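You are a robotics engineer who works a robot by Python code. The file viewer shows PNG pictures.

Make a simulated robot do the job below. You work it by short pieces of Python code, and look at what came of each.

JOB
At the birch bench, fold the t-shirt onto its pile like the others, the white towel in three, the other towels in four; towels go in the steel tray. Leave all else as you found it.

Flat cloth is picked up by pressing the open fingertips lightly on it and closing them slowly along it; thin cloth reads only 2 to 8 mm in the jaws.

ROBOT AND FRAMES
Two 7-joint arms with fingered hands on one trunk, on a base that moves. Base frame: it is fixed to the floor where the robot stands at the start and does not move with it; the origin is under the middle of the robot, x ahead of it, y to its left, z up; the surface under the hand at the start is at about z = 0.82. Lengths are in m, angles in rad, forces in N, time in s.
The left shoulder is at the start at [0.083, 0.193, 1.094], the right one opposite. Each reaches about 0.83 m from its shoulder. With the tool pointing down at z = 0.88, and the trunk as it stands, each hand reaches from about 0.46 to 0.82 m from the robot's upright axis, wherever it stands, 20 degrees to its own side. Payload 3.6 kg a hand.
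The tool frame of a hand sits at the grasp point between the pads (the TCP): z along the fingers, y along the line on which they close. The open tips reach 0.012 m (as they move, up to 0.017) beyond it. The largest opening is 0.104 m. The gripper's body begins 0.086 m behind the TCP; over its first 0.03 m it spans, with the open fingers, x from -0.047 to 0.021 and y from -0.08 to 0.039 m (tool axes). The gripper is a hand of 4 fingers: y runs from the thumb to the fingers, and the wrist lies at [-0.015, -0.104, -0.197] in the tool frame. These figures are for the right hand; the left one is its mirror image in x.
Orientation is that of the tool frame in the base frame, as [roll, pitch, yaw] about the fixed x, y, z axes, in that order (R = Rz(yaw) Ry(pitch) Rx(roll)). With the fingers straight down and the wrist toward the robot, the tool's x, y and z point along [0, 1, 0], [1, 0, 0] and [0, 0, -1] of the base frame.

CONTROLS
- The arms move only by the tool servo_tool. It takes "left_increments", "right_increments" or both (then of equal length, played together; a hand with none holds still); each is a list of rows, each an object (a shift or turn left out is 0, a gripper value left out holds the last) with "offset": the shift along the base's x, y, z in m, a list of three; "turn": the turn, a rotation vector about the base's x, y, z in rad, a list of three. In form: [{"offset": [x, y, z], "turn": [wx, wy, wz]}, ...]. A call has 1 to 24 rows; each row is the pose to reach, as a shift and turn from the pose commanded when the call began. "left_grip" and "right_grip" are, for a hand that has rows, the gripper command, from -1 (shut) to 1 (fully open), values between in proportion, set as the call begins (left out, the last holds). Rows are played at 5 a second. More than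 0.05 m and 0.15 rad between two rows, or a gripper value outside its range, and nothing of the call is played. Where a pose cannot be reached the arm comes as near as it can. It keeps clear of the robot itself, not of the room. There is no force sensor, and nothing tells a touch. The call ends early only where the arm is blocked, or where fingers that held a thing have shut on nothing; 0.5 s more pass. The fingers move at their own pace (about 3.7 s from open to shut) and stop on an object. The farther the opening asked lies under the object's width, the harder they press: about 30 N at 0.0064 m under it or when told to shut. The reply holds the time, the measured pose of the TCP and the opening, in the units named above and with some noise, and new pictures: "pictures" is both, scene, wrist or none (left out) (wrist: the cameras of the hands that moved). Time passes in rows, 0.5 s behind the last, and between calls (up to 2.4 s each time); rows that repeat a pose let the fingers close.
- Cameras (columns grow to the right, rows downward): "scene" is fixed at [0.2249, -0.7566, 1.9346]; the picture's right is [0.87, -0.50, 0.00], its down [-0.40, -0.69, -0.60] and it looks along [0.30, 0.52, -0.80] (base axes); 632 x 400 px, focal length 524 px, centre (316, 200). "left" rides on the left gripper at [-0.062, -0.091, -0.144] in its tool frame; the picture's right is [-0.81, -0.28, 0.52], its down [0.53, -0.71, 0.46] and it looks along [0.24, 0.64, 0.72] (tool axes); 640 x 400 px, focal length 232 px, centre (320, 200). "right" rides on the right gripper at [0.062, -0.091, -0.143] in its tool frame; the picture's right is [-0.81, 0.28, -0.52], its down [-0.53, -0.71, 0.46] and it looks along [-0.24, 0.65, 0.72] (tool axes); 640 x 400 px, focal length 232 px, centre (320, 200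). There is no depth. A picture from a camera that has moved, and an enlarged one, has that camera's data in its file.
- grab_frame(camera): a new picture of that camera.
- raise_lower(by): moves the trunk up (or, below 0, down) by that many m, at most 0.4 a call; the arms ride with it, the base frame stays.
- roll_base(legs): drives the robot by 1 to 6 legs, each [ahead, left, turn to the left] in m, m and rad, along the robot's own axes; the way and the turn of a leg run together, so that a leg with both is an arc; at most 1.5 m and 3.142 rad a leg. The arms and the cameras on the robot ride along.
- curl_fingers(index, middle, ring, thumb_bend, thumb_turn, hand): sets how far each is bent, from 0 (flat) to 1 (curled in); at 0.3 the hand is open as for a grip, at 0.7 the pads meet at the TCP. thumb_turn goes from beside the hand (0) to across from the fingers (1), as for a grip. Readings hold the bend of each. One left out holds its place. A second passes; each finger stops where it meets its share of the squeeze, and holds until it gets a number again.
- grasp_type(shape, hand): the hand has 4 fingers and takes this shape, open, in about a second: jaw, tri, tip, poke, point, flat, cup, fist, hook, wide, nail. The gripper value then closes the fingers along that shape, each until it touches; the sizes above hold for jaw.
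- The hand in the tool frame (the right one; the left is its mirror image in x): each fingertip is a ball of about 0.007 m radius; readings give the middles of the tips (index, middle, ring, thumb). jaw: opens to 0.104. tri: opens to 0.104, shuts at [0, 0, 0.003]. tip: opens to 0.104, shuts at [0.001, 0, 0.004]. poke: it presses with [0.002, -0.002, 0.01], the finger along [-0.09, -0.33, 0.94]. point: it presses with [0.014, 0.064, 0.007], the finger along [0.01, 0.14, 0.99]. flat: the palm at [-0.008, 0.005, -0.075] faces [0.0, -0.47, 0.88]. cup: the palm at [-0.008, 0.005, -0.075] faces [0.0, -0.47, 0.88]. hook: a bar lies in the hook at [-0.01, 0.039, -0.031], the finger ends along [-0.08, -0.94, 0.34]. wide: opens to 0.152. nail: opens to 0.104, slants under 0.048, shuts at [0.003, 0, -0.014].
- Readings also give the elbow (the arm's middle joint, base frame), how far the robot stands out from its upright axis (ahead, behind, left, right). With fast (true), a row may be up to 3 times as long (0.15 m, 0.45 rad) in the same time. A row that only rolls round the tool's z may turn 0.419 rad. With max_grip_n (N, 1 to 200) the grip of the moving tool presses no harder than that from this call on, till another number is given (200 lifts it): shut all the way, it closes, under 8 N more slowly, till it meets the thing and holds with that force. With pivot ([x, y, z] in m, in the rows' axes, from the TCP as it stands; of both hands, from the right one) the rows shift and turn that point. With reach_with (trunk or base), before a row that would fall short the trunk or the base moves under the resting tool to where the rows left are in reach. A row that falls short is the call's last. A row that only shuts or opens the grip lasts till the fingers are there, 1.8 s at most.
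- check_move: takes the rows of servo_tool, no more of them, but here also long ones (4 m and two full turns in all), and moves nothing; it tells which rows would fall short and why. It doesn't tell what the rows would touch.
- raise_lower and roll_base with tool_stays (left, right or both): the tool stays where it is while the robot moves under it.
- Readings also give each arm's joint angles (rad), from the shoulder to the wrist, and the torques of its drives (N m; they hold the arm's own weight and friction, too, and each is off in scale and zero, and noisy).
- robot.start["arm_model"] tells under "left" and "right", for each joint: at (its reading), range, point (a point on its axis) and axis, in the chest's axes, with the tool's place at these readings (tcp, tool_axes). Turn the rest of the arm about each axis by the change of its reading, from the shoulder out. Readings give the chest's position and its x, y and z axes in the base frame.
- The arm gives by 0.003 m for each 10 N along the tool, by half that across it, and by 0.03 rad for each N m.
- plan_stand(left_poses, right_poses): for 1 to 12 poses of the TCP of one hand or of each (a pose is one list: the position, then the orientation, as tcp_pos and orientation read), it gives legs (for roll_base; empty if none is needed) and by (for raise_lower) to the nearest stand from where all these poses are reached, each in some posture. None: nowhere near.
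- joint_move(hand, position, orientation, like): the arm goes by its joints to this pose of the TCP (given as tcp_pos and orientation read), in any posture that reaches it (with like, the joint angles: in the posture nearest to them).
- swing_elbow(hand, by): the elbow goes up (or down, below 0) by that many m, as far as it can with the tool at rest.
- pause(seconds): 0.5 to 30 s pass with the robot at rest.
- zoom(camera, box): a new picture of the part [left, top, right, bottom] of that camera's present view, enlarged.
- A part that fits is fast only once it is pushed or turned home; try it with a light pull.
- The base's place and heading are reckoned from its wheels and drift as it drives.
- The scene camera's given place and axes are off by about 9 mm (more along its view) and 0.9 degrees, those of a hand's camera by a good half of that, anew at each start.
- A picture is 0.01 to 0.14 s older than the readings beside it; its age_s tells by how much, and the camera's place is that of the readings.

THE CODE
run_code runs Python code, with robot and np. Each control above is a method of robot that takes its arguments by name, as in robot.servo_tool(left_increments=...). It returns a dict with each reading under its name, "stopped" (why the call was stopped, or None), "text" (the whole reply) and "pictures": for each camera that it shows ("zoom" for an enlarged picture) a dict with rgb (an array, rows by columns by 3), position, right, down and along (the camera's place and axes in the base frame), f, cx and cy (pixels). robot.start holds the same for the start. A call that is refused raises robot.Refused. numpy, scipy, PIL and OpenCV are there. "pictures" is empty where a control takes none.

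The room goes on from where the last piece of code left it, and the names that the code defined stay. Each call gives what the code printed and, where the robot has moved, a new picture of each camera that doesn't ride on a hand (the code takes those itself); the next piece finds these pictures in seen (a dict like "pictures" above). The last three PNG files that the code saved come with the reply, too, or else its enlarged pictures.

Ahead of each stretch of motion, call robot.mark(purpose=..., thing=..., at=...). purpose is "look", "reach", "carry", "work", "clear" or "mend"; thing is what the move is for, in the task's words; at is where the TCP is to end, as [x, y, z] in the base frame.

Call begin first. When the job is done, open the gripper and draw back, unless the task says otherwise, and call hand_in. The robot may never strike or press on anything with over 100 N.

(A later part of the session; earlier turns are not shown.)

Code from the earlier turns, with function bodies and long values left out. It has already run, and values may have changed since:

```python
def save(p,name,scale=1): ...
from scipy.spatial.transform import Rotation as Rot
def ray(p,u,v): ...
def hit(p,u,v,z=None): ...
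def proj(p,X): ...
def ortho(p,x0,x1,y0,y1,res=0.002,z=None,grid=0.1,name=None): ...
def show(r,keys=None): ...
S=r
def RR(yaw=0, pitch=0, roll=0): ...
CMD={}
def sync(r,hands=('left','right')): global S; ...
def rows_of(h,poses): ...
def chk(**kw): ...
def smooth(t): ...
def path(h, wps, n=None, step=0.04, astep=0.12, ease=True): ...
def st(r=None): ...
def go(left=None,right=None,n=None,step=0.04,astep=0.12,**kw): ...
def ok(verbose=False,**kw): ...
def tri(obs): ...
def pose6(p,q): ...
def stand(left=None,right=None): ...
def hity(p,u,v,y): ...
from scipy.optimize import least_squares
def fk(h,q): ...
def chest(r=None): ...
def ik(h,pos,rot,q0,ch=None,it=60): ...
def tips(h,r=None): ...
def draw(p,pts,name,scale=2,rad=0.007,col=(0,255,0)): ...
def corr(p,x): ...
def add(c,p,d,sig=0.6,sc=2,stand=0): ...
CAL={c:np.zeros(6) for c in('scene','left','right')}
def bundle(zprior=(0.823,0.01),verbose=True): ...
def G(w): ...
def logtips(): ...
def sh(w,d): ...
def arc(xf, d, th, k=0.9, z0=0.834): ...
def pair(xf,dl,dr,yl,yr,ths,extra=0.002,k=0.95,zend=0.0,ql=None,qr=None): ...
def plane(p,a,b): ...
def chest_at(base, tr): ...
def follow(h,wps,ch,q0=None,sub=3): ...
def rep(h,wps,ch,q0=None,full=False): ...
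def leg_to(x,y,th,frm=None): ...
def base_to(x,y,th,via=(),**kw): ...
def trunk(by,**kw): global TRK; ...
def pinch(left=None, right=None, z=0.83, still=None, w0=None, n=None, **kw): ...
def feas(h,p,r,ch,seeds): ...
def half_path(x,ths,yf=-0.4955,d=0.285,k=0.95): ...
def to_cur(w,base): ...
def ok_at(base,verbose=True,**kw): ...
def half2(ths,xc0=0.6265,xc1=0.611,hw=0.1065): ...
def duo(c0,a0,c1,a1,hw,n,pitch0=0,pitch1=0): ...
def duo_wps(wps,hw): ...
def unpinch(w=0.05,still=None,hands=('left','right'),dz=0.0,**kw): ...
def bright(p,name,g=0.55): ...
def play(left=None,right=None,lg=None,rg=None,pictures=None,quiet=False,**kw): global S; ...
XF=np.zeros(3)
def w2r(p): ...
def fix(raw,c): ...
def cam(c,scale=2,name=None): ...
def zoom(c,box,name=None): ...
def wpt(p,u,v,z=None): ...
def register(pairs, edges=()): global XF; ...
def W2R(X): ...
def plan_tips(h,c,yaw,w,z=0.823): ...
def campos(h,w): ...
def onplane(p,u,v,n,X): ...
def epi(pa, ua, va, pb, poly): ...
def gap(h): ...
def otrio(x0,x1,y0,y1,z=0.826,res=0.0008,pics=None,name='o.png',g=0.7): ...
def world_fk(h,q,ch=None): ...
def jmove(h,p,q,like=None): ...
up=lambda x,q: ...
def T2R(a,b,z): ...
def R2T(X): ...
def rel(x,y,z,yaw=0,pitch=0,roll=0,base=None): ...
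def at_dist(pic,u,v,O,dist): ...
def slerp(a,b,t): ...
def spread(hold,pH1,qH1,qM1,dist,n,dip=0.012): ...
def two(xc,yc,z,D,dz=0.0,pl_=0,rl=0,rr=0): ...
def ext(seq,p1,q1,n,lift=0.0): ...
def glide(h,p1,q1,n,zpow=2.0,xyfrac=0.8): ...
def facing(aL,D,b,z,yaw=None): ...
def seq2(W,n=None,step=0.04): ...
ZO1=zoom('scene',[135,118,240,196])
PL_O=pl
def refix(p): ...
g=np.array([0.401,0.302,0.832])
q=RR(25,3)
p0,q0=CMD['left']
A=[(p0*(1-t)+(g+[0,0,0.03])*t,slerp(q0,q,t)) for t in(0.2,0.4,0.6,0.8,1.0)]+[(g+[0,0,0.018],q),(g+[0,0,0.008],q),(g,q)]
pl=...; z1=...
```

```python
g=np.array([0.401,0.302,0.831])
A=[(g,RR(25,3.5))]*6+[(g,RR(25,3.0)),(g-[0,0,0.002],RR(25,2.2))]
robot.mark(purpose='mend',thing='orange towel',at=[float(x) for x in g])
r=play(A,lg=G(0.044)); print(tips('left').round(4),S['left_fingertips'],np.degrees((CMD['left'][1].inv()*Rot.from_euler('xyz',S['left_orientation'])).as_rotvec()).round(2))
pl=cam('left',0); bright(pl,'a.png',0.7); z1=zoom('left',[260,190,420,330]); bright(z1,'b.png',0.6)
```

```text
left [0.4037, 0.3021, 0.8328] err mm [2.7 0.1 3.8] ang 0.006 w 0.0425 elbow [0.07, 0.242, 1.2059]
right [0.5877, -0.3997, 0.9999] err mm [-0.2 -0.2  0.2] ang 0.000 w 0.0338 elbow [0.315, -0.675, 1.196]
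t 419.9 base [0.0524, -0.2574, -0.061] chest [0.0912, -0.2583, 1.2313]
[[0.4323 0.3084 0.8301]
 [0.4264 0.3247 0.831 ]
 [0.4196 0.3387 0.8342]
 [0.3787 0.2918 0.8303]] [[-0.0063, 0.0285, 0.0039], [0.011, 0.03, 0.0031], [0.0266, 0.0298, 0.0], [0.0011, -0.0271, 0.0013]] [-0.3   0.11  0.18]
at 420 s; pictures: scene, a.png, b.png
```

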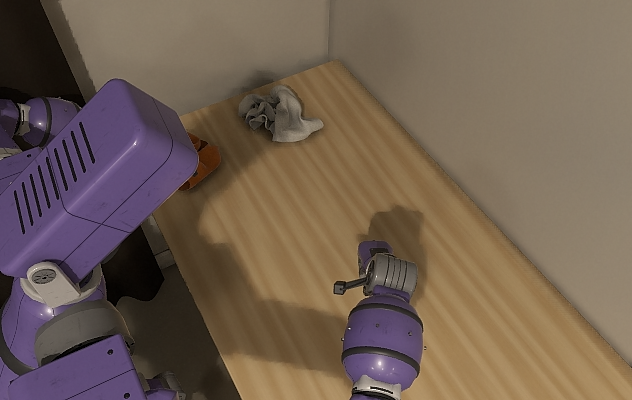

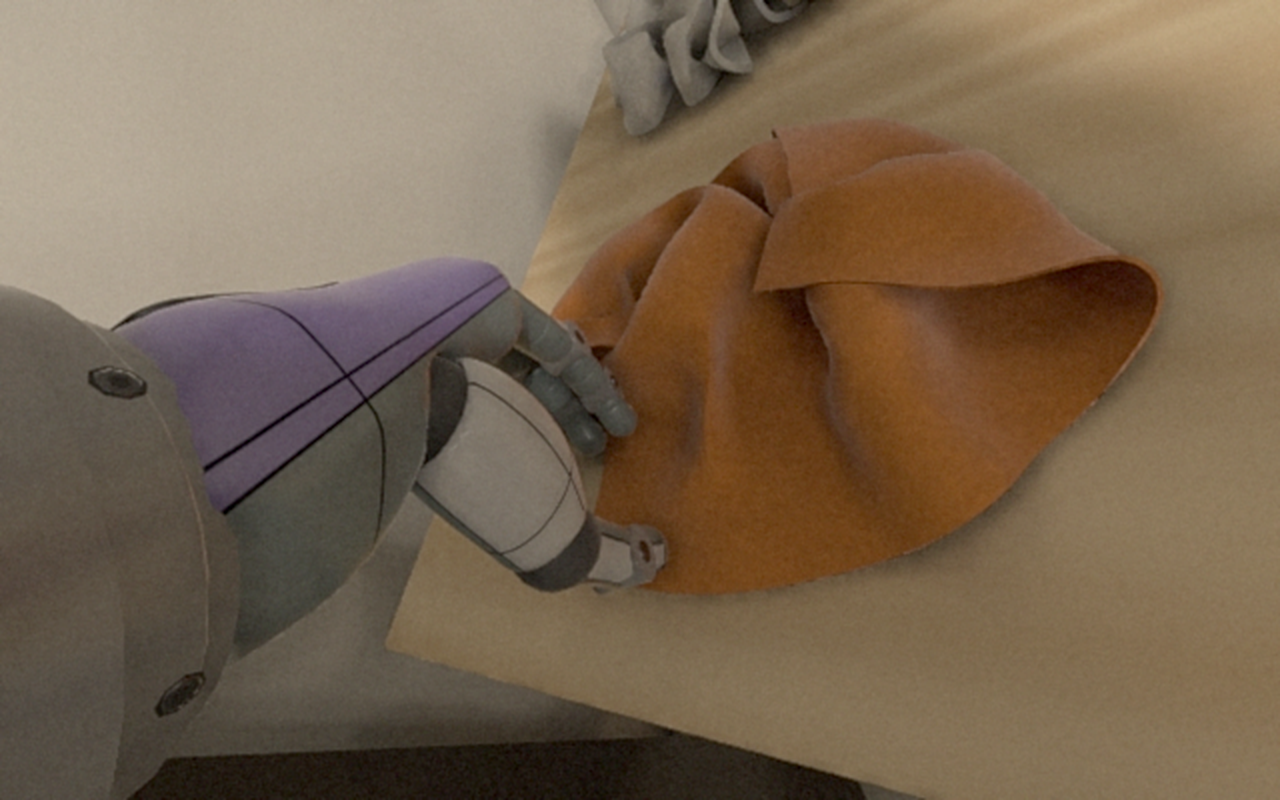

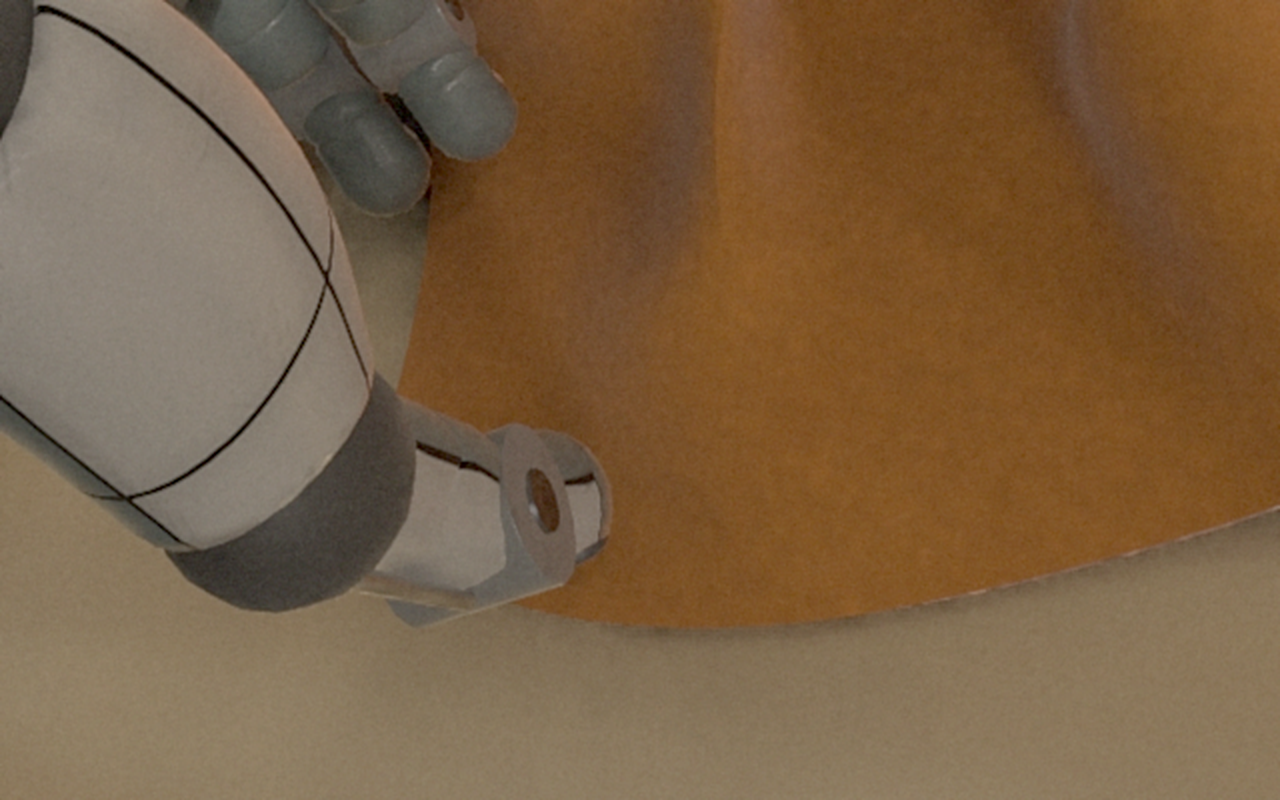

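```python
g=np.array([0.402,0.302,0.829])
A=[(g,RR(25,p)) for p in (2.0,1.8,1.6,1.4,1.2,1.0,1.0,1.0,1.0,1.0,1.0)]
r=play(A,lg=-1,max_grip_n=15); print(gap('left'),S['left_fingertips'])
pl=cam('left',0); bright(pl,'a.png',0.7); z1=zoom('left',[260,190,420,330]); bright(z1,'b.png',0.6)
```

```text
left [0.4029, 0.3015, 0.8317] err mm [ 0.9 -0.5  2.7] ang 0.005 w 0.0015 elbow [0.075, 0.243, 1.209]
right [0.5874, -0.3995, 1.0001] err mm [-0.5  0.   0.4] ang 0.000 w 0.0338 elbow [0.315, -0.675, 1.196]
t 422.9 base [0.0523, -0.2574, -0.061] chest [0.0909, -0.2583, 1.2312]
[0.0168 0.0185 0.0157 0.0146] [[-0.0047, -0.0017, 0.0014], [0.0126, -0.0028, 0.0029], [0.0266, -0.0006, 0.0003], [0.0013, -0.0174, 0.0023]]
at 423 s; pictures: scene, a.png, b.png
```

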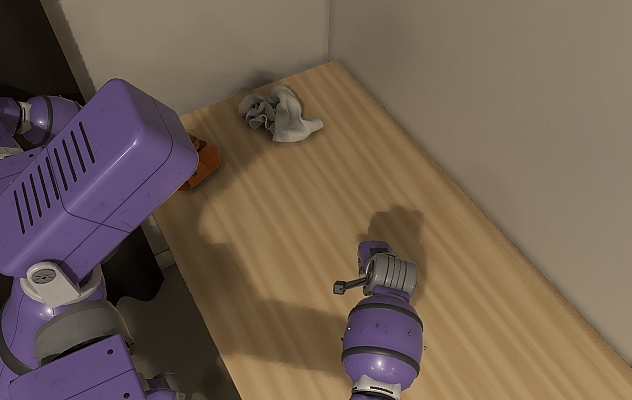

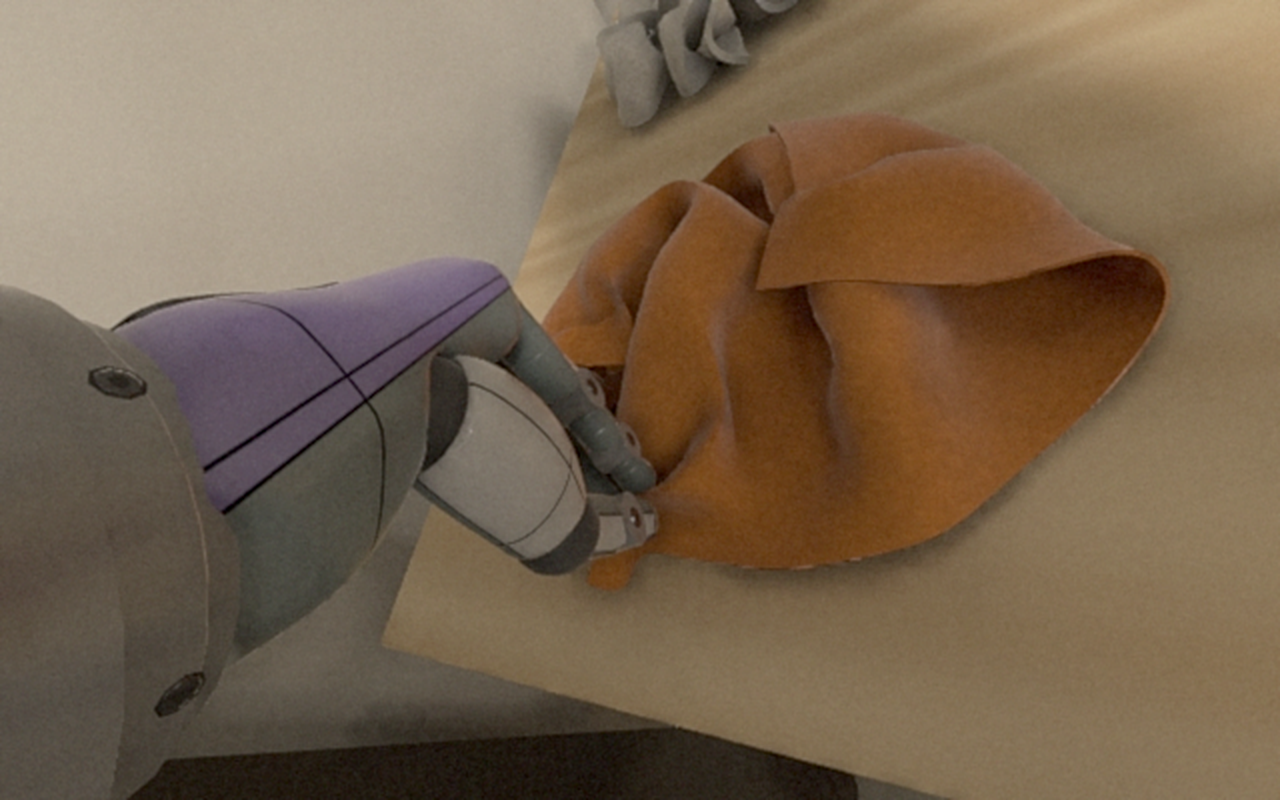

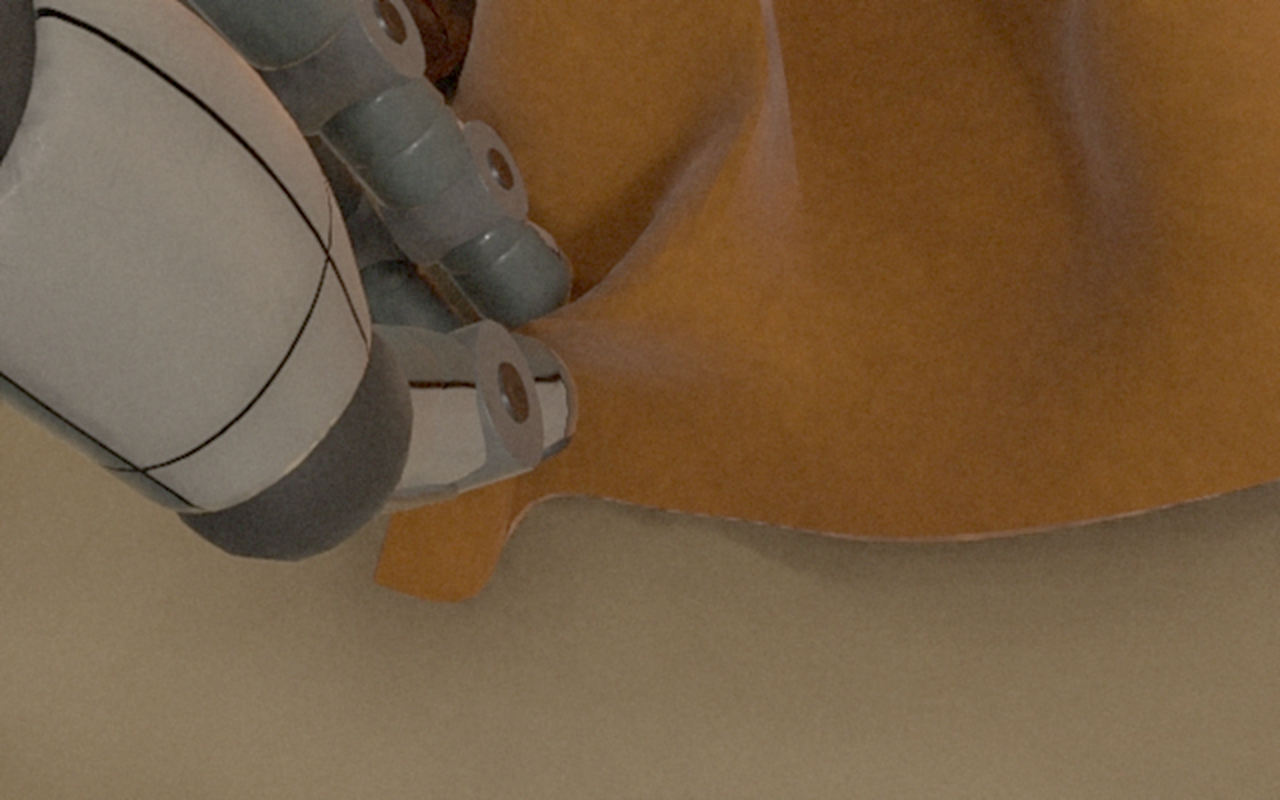

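```python
g=np.array([0.402,0.302,0.829]);q=RR(25,1)
A=[(g+[0,0,0.005],q),(g+[0,0,0.012],q),(g+[0.002,-0.003,0.03],q),(g+[0.008,-0.01,0.055],q),(g+[0.016,-0.02,0.085],RR(22)),(g+[0.024,-0.032,0.115],RR(19))]
robot.mark(purpose='carry',thing='orange towel',at=[0.55,-0.15,1.20])
r=play(A); print(gap('left'),S['left_fingertips'])
pl=cam('left',0); bright(pl,'a.png',0.7); z1=zoom('left',[260,190,420,330]); bright(z1,'b.png',0.6)
```

```text
left [0.4254, 0.2697, 0.945] err mm [-0.6 -0.3  1. ] ang 0.003 w 0.0 elbow [0.048, 0.238, 1.236]
right [0.5876, -0.3992, 0.9999] err mm [-0.3  0.3  0.2] ang 0.000 w 0.0338 elbow [0.315, -0.675, 1.197]
t 424.6 base [0.0523, -0.2574, -0.061] chest [0.0907, -0.2578, 1.2324]
[0.0133 0.0125 0.0117 0.0069] [[-0.0056, -0.0011, 0.0027], [0.011, -0.0059, 0.0012], [0.0266, -0.0006, 0.0003], [0.0006, -0.0128, 0.0013]]
at 425 s; pictures: scene, a.png, b.png
```

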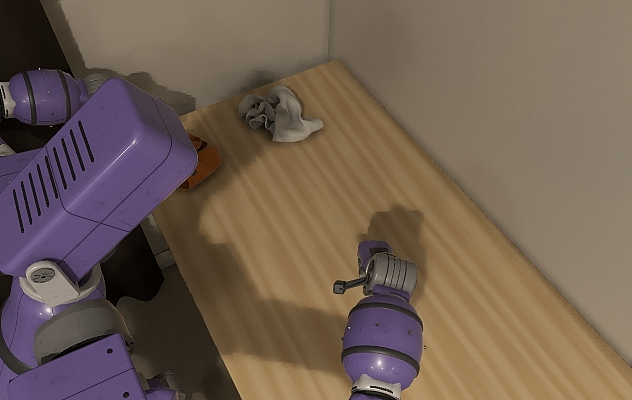

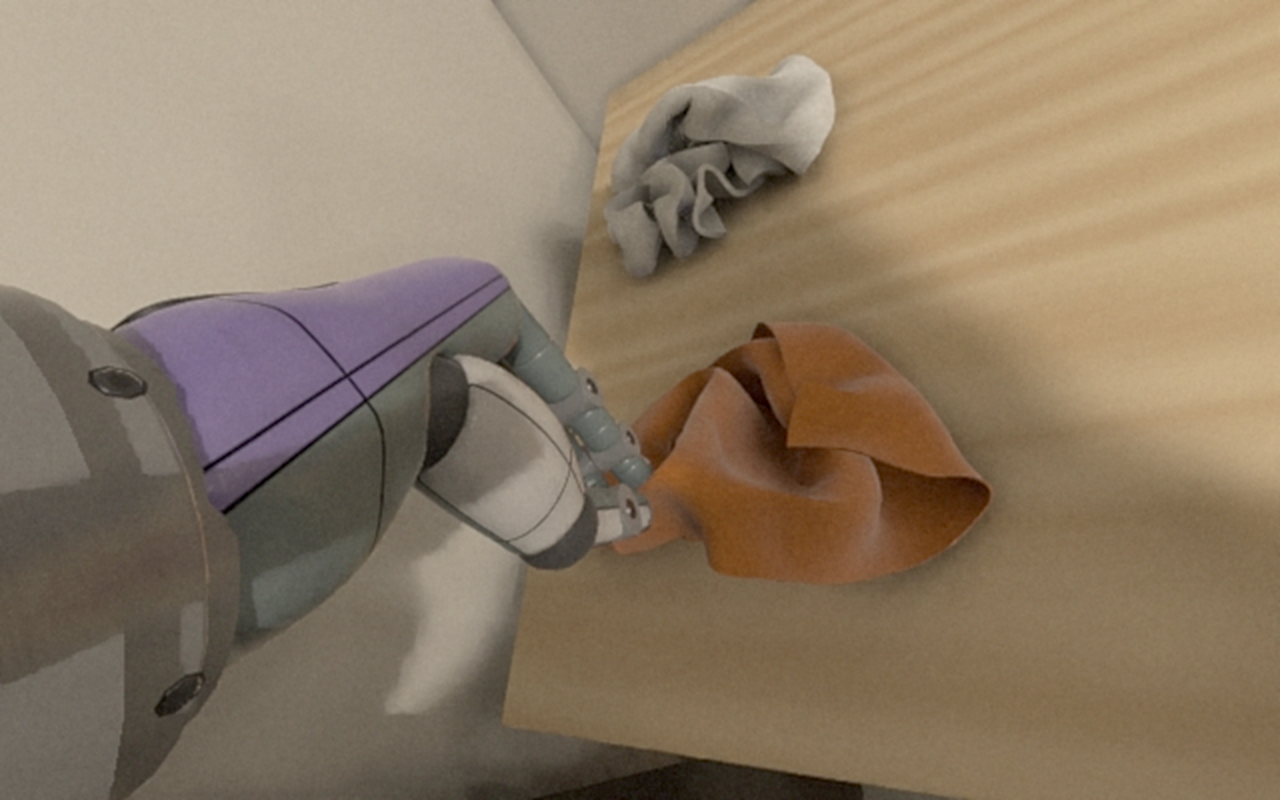

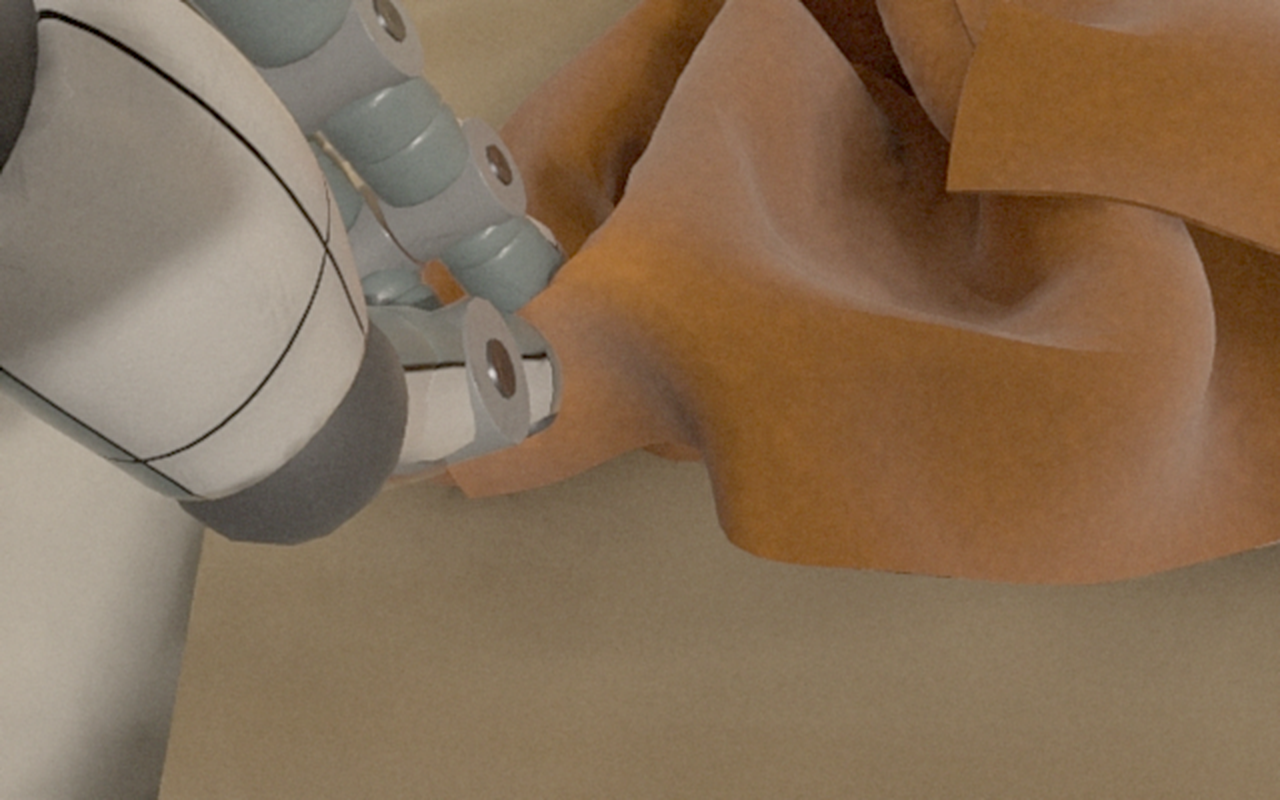

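```python
HD=np.degrees(S['robot x, y, heading'][2])
A=path('left',[((0.45,0.235,1.05),RR(12)),((0.485,0.16,1.16),RR(0)),((0.52,0.04,1.215),RR(-12)),((0.54,-0.10,1.215),RR(-20))],n=18)
B=path('right',[((0.53,-0.39,0.99),RR(20,0,45))],n=18)
print(rep('left',A[::3],chest(),full=True)); print(rep('right',B[::3],chest(),full=True))
if ok(True,left=A,right=B):
    robot.mark(purpose='carry',thing='orange towel',at=[0.54,-0.10,1.215])
    r=play(A,B,rg=G(0.035)); print(gap('left'))
    pl=cam('left',0); bright(pl,'a.png',0.7); pr=cam('right',0); bright(pr,'b.png',0.7); zs=zoom('scene',[190,100,430,300]); bright(zs,'c.png',0.7)
```

```text
[0.43 0.26 0.97] 0.000 [ 1.8   1.96 -1.65  1.98  1.2  -0.75  0.56] [0.05 0.24 1.24]
    [0.45 0.23 1.05] 0.000 [ 1.85  1.93 -1.41  2.01  1.38 -1.    0.42] [0.06 0.24 1.24]
    [0.47 0.18 1.12] 0.000 [ 1.92  1.8  -1.21  2.01  1.49 -1.24  0.37] [0.1  0.25 1.24]
    [0.5  0.12 1.18] 0.000 [ 1.98  1.6  -1.07  1.99  1.53 -1.44  0.4 ] [0.16 0.24 1.24]
    [0.52 0.05 1.21] 0.000 [ 2.05  1.35 -1.02  1.97  1.54 -1.57  0.47] [0.23 0.23 1.25]
    [ 0.53 -0.04  1.22] 0.000 [ 2.08  1.14 -1.04  2.    1.49 -1.6   0.62] [0.29 0.2  1.26]
ok ok ok ok ok ok
    [ 0.58 -0.4   1.  ] 0.000 [ 1.83  0.84 -1.47  1.66  1.67 -0.94 -0.24] [ 0.31 -0.68  1.19]
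    [ 0.58 -0.4   1.  ] 0.000 [ 1.79  0.88 -1.45  1.67  1.73 -0.9  -0.16] [ 0.3  -0.69  1.19]
    [ 0.57 -0.4   1.  ] 0.000 [ 1.75  0.92 -1.44  1.69  1.79 -0.85 -0.07] [ 0.29 -0.69  1.18]
    [ 0.56 -0.39  0.99] 0.000 [ 1.71  0.96 -1.42  1.72  1.85 -0.8   0.01] [ 0.28 -0.7   1.18]
    [ 0.55 -0.39  0.99] 0.000 [ 1.66  1.   -1.42  1.75  1.9  -0.74  0.09] [ 0.27 -0.71  1.17]
    [ 0.54 -0.39  0.99] 0.000 [ 1.61  1.05 -1.41  1.78  1.96 -0.67  0.17] [ 0.25 -0.72  1.17]
ok ok ok ok ok ok
left [0.5396, -0.1004, 1.2152] err mm [-0.4 -0.4  0.2] ang 0.003 w 0.0 elbow [0.327, 0.166, 1.263]
right [0.53, -0.3895, 0.9904] err mm [0.  0.5 0.4] ang 0.002 w 0.0338 elbow [0.243, -0.722, 1.159]
t 429.2 base [0.0524, -0.2574, -0.061] chest [0.0916, -0.2579, 1.2306]
[0.0133 0.0125 0.0117 0.0069]
at 431 s; pictures: scene, a.png, b.png, c.png
```

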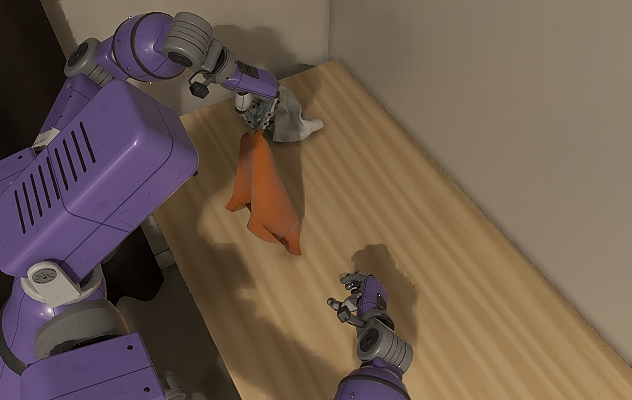

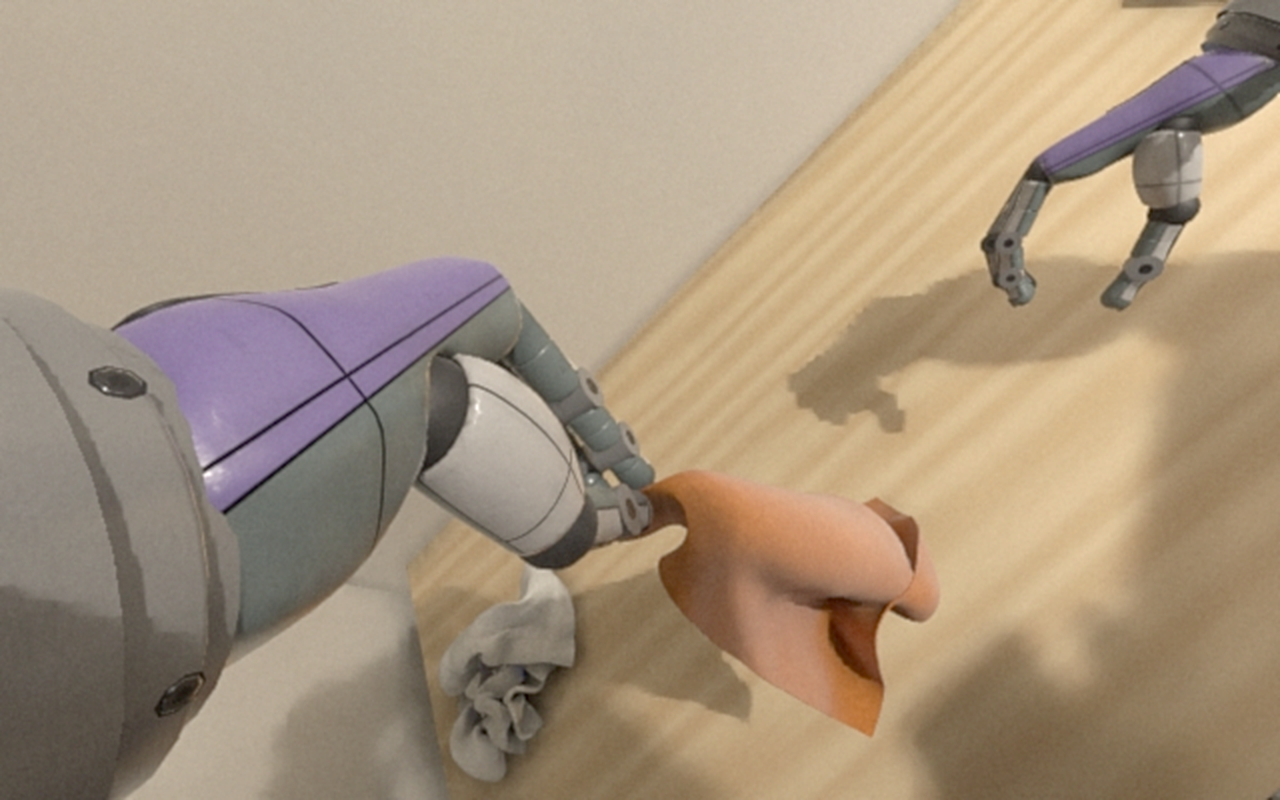

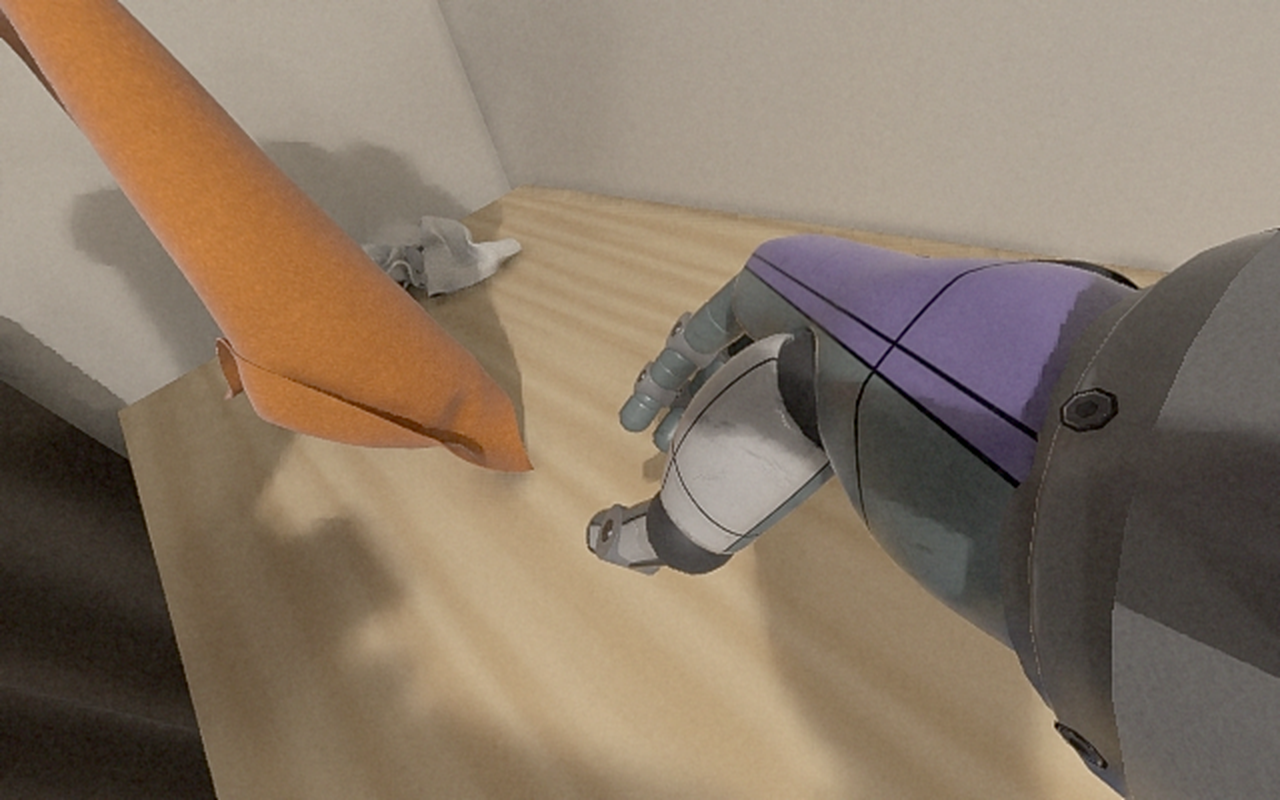

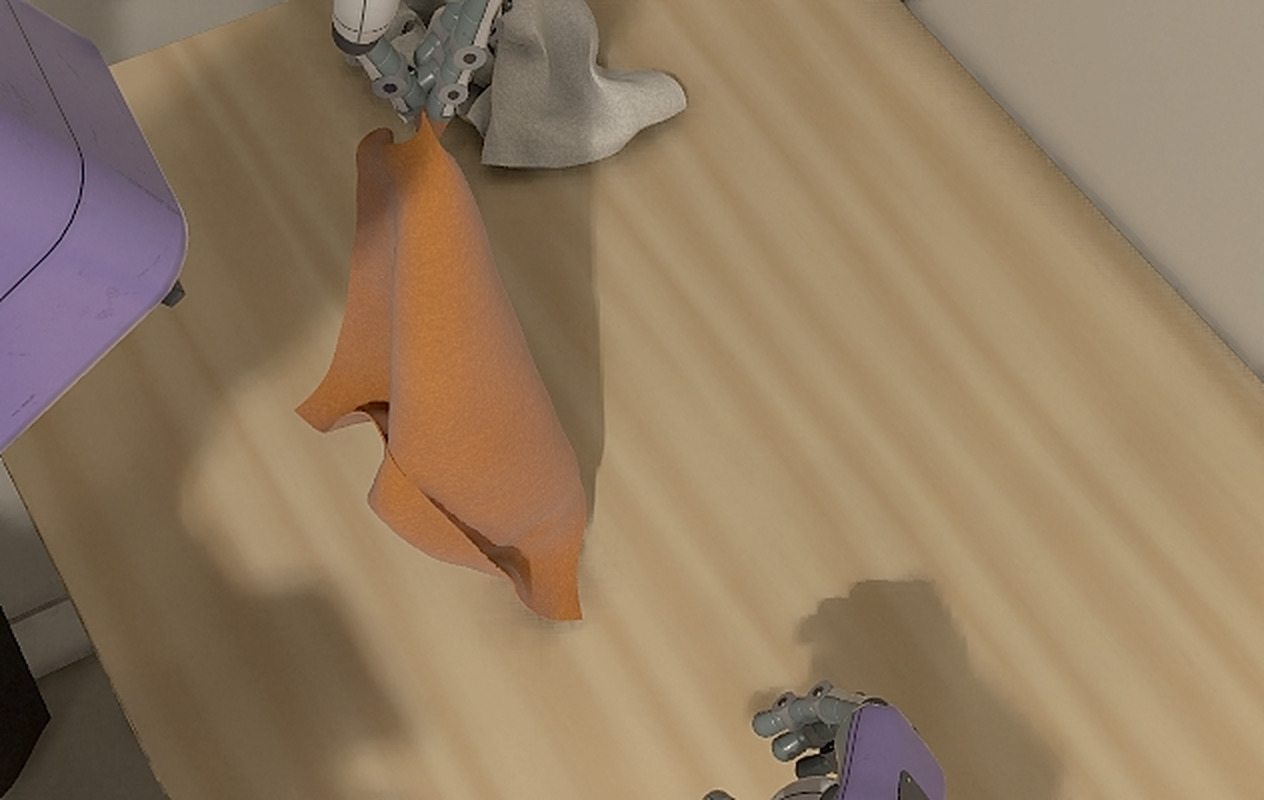

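```python
print('D2',tri([(pl,874/2,737/2),(zs,295/2,410/2),(pr,225/2,398/2)]))
print('D3',tri([(pl,876/2,498/2),(zs,581/2,619/2),(pr,533/2,469/2)]))
z1=zoom('left',[320,220,500,380]); bright(z1,'a.png',0.7)
z2=zoom('scene',[215,175,305,250]); bright(z2,'b.png',0.7)
z3=zoom('right',[80,140,280,250]); bright(z3,'c.png',0.7)
```

```text
D2 (array([ 0.4523, -0.0604,  0.9658]), [array([-7.3, -2.7]), array([-2.3, 10.6]), array([-3.6, -3.7])])
D3 (array([ 0.5657, -0.2064,  0.8438]), [array([1.8, 3.9]), array([7. , 6.8]), array([-2.7, -5.3])])
at 433 s; pictures: a.png, b.png, c.png
```

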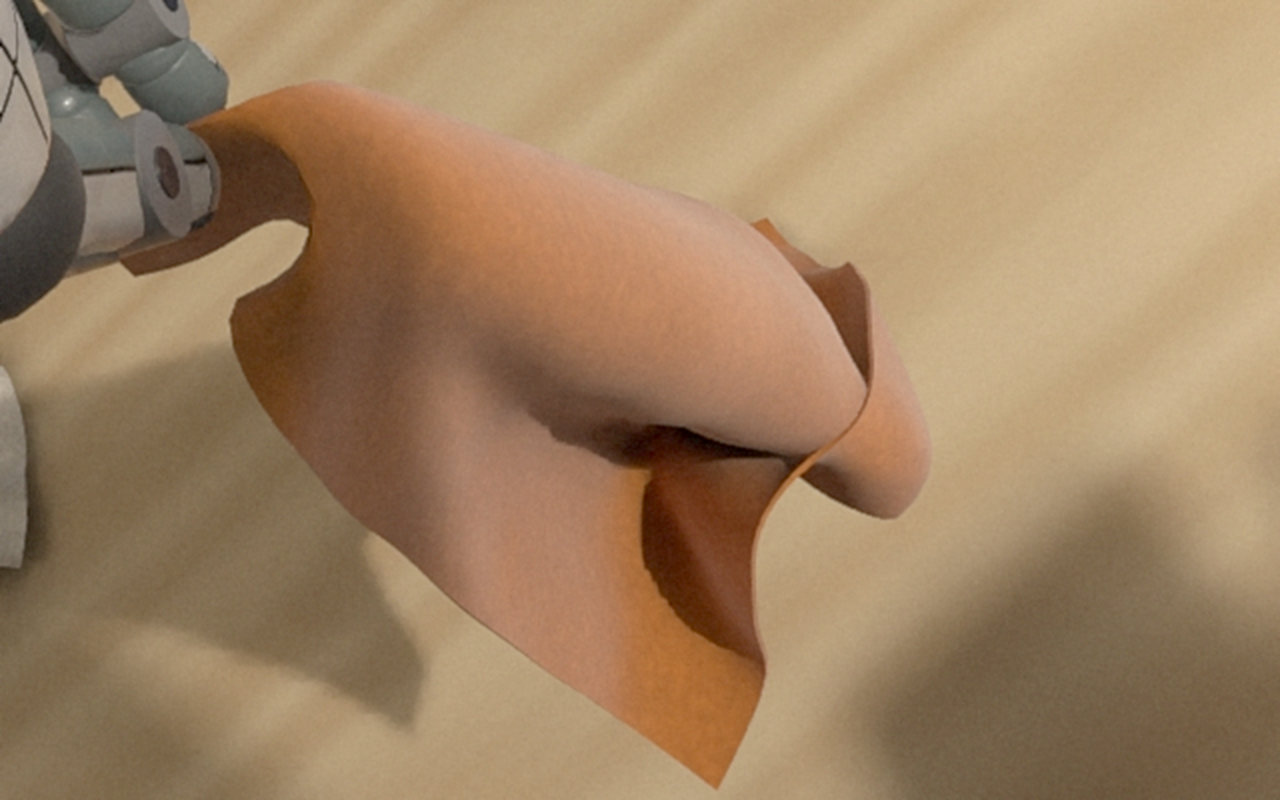

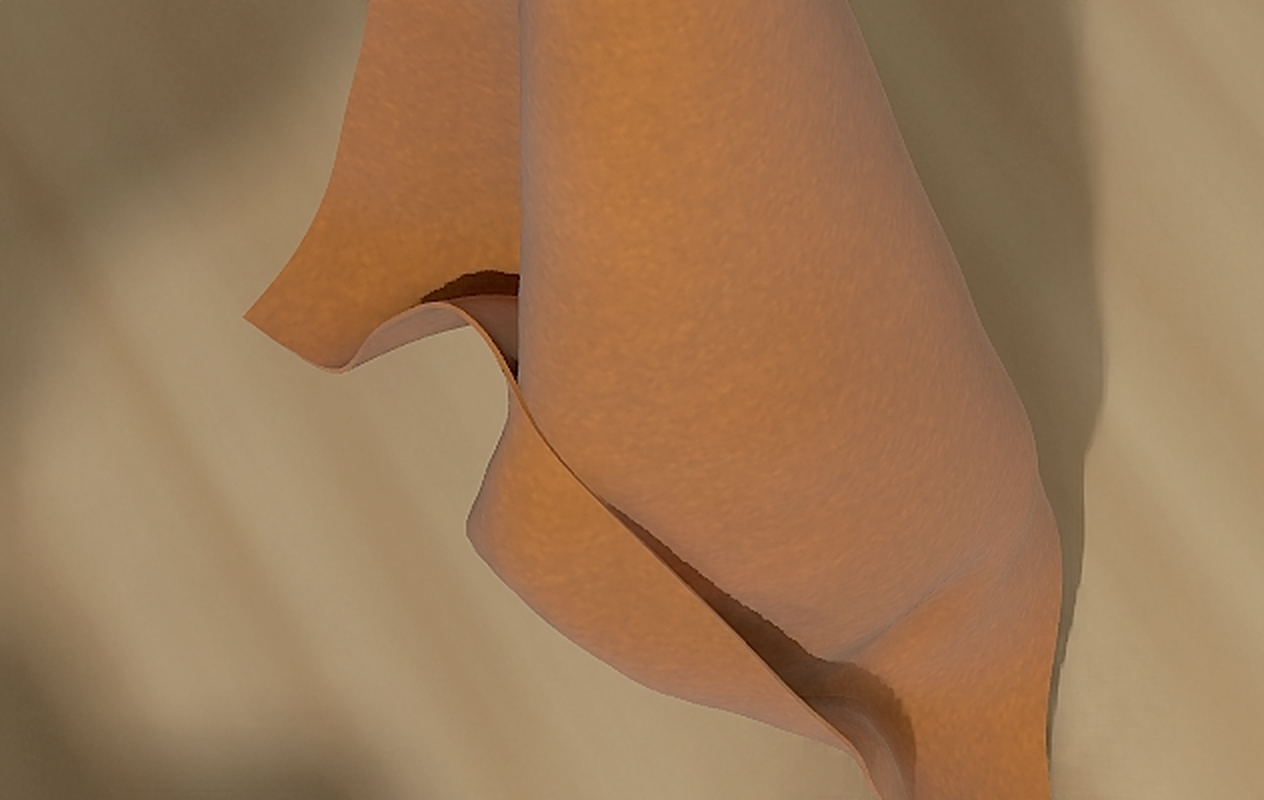

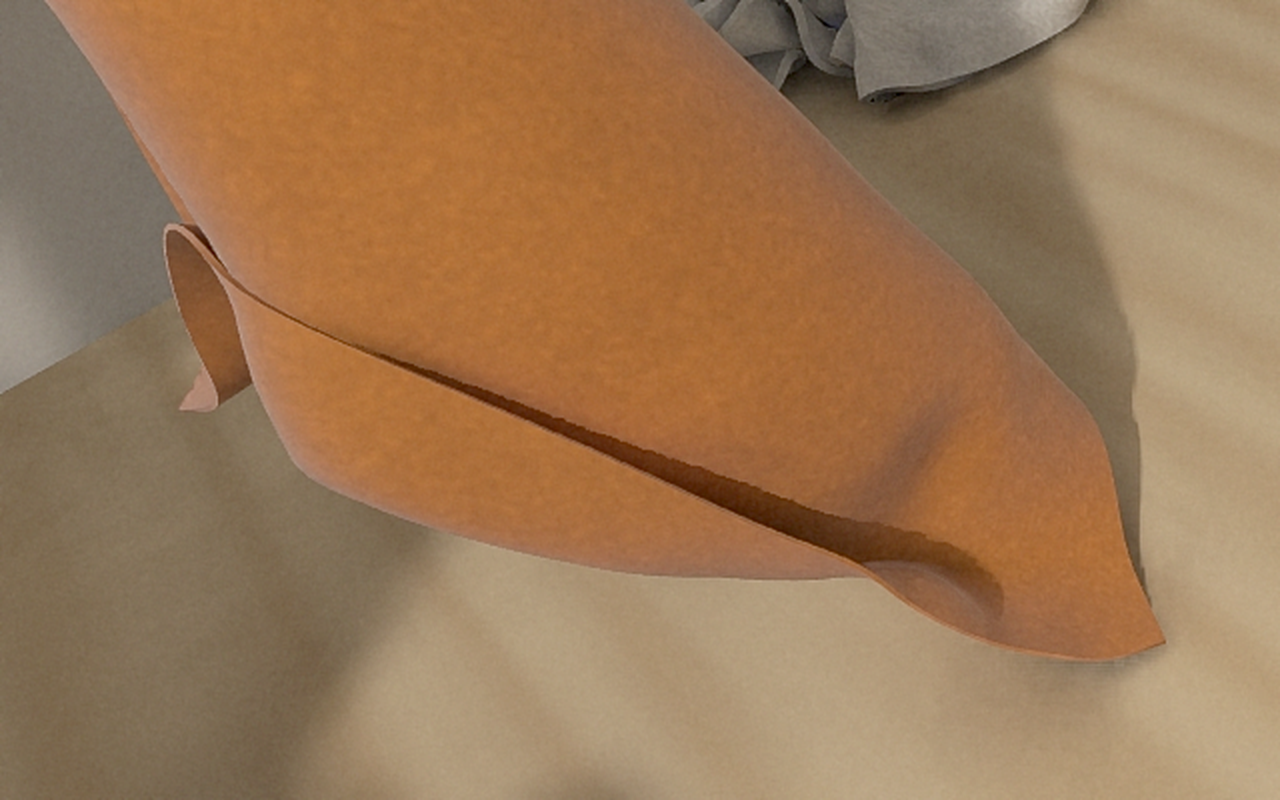

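```python
print('D2 hands',tri([(z1,717/2,790/2),(z3,179/2,409/2)]))
print('D2 all',tri([(z1,717/2,790/2),(z3,179/2,409/2),(z2,243/2,317/2)]))
print('D3',tri([(z1,768/2,219/2),(z3,1165/2,642/2)]))
zs=zoom('scene',[190,100,430,340]); 
print(draw(zs,np.r_[tips('left'),tips('right'),[tri([(z1,717/2,790/2),(z3,179/2,409/2)])[0],tri([(z1,768/2,219/2),(z3,1165/2,642/2)])[0]]],'c.png').round(0))
```

```text
D2 hands (array([ 0.4489, -0.0445,  0.9589]), [array([-1.9, -2. ]), array([-2.2,  1.7])])
D2 all (array([ 0.4511, -0.046 ,  0.96  ]), [array([-3.9, -8.2]), array([ 1.6, -2.2]), array([-10.1,   3.2])])
D3 (array([ 0.5655, -0.187 ,  0.8197]), [array([-1.1, -1. ]), array([-1.3,  1.6])])
[[458.  97.]
 [445.  77.]
 [449.  56.]
 [436.  91.]
 [724. 614.]
 [739. 633.]
 [757. 652.]
 [680. 682.]
 [334. 352.]
 [588. 525.]]
at 433 s; pictures: c.png
```

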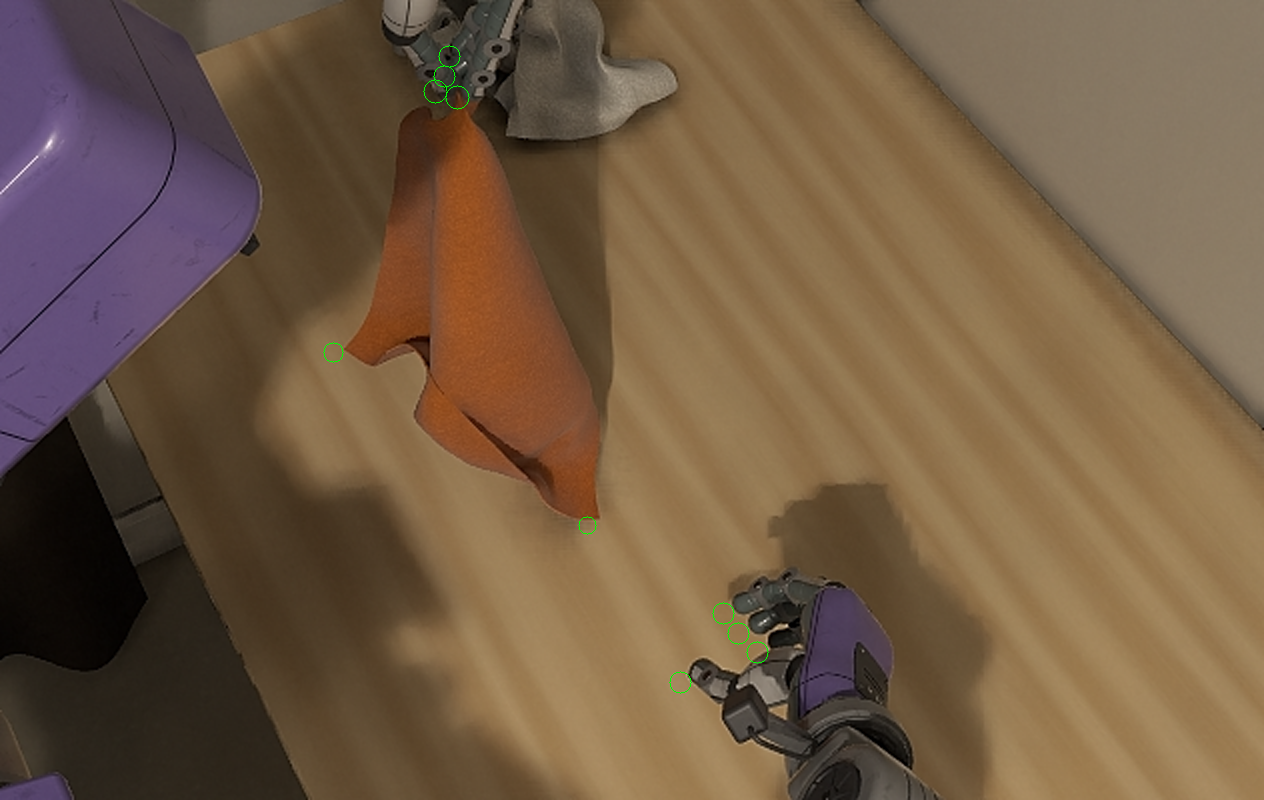

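```python
def register2(pairs):
    # pairs: (robot xyz, scene pic, u2, v2)
    global XF
    def res(x):
        Rz=Rot.from_euler('z',x[2]); r=[]
        for X,p,u,v in pairs:
            c=corr(p['raw'],CAL['scene']); W_=Rz.inv().apply(np.array(X)-[x[0],x[1],0])
            r+=list((proj(c,W_)[0]-[u/2,v/2])*524/c['f'])
        return np.array(r)
    s=least_squares(res,XF,x_scale=0.01); XF=s.x; print('XF',XF.round(4),s.fun.round(1))
TRp=tips('right');TLp=tips('left')
register2([(TRp[0],zs,743,603),(TRp[1],zs,759,622),(TRp[3],zs,699,670),(TLp[0],zs,463,93),((0.4489,-0.0445,0.9589),z2,243,317),((0.5655,-0.187,0.822),zs,599,519),((0.3957,0.3205,0.823),ZO1,263,391)])
z2=refix(z2)
print('D2 all',tri([(z1,717/2,790/2),(z3,179/2,409/2),(z2,243/2,317/2)]))
top_s=[(243,317),(270,287),(300,245),(325,195),(340,150),(352,80),(368,0)]
bot_s=[(243,317),(285,348),(320,369),(340,371),(358,352),(385,322),(420,303),(450,302),(480,325),(505,360),(520,390),(560,455),(600,500)]
for u,v in[(680,760),(640,727),(600,702),(550,672),(500,635),(440,587),(370,530),(300,460),(250,390),(232,318),(300,270)]: print('top',u,v,epi(z1,u,v,z2,top_s+[(380,-80),(395,-180),(405,-290)]))
for u,v in[(735,755),(752,715),(764,675),(758,630),(752,580),(762,530),(795,478),(840,438),(868,390)]: print('bot',u,v,epi(z1,u,v,z2,bot_s))
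```

```text
XF [ 0.0361  0.0113 -0.0669] [-0.4 -0.1 -0.8 -0.1  0.4  0.3  1.6 -0.2 -0.4  0.3 -0.5 -0.6 -0.1  0.6]
D2 all (array([ 0.4493, -0.0446,  0.9592]), [array([-2.4, -2.7]), array([-1.9,  0.8]), array([-1.3,  1.2])])
top 680 760 (array([ 0.4573, -0.0428,  0.9618]), 0.3)
top 640 727 (array([ 0.4673, -0.0422,  0.971 ]), 0.1)
top 600 702 (array([ 0.476 , -0.0407,  0.9821]), 0.3)
top 550 672 (array([ 0.4843, -0.0418,  1.009 ]), 0.3)
top 500 635 (array([ 0.491 , -0.0463,  1.0426]), 0.3)
top 440 587 (array([ 0.4968, -0.0531,  1.0839]), 0.4)
top 370 530 (array([ 0.5012, -0.0608,  1.1266]), 0.4)
top 300 460 (array([ 0.5131, -0.0631,  1.1434]), 62.6)
top 250 390 (array([ 0.5218, -0.0681,  1.1593]), 136.2)
top 232 318 (array([ 0.5224, -0.0793,  1.1807]), 184.5)
top 300 270 (array([ 0.512 , -0.0958,  1.1944]), 159.0)
bot 735 755 (array([ 0.4494, -0.0559,  0.9678]), 0.4)
bot 752 715 (array([ 0.4521, -0.0662,  0.9688]), 0.3)
bot 764 675 (array([ 0.4555, -0.0758,  0.9712]), 0.2)
bot 758 630 (array([ 0.4613, -0.0844,  0.9852]), 0.2)
bot 752 580 (array([ 0.4671, -0.0938,  1.0025]), 0.4)
bot 762 530 (array([ 0.4706, -0.1051,  1.0161]), 0.4)
bot 795 478 (array([ 0.4711, -0.1198,  1.0277]), 0.4)
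bot 840 438 (array([ 0.4683, -0.1334,  1.0399]), 0.2)
bot 868 390 (array([ 0.4746, -0.1475,  1.008 ]), 0.0)
at 433 s; pictures: none, as the robot has not moved
```

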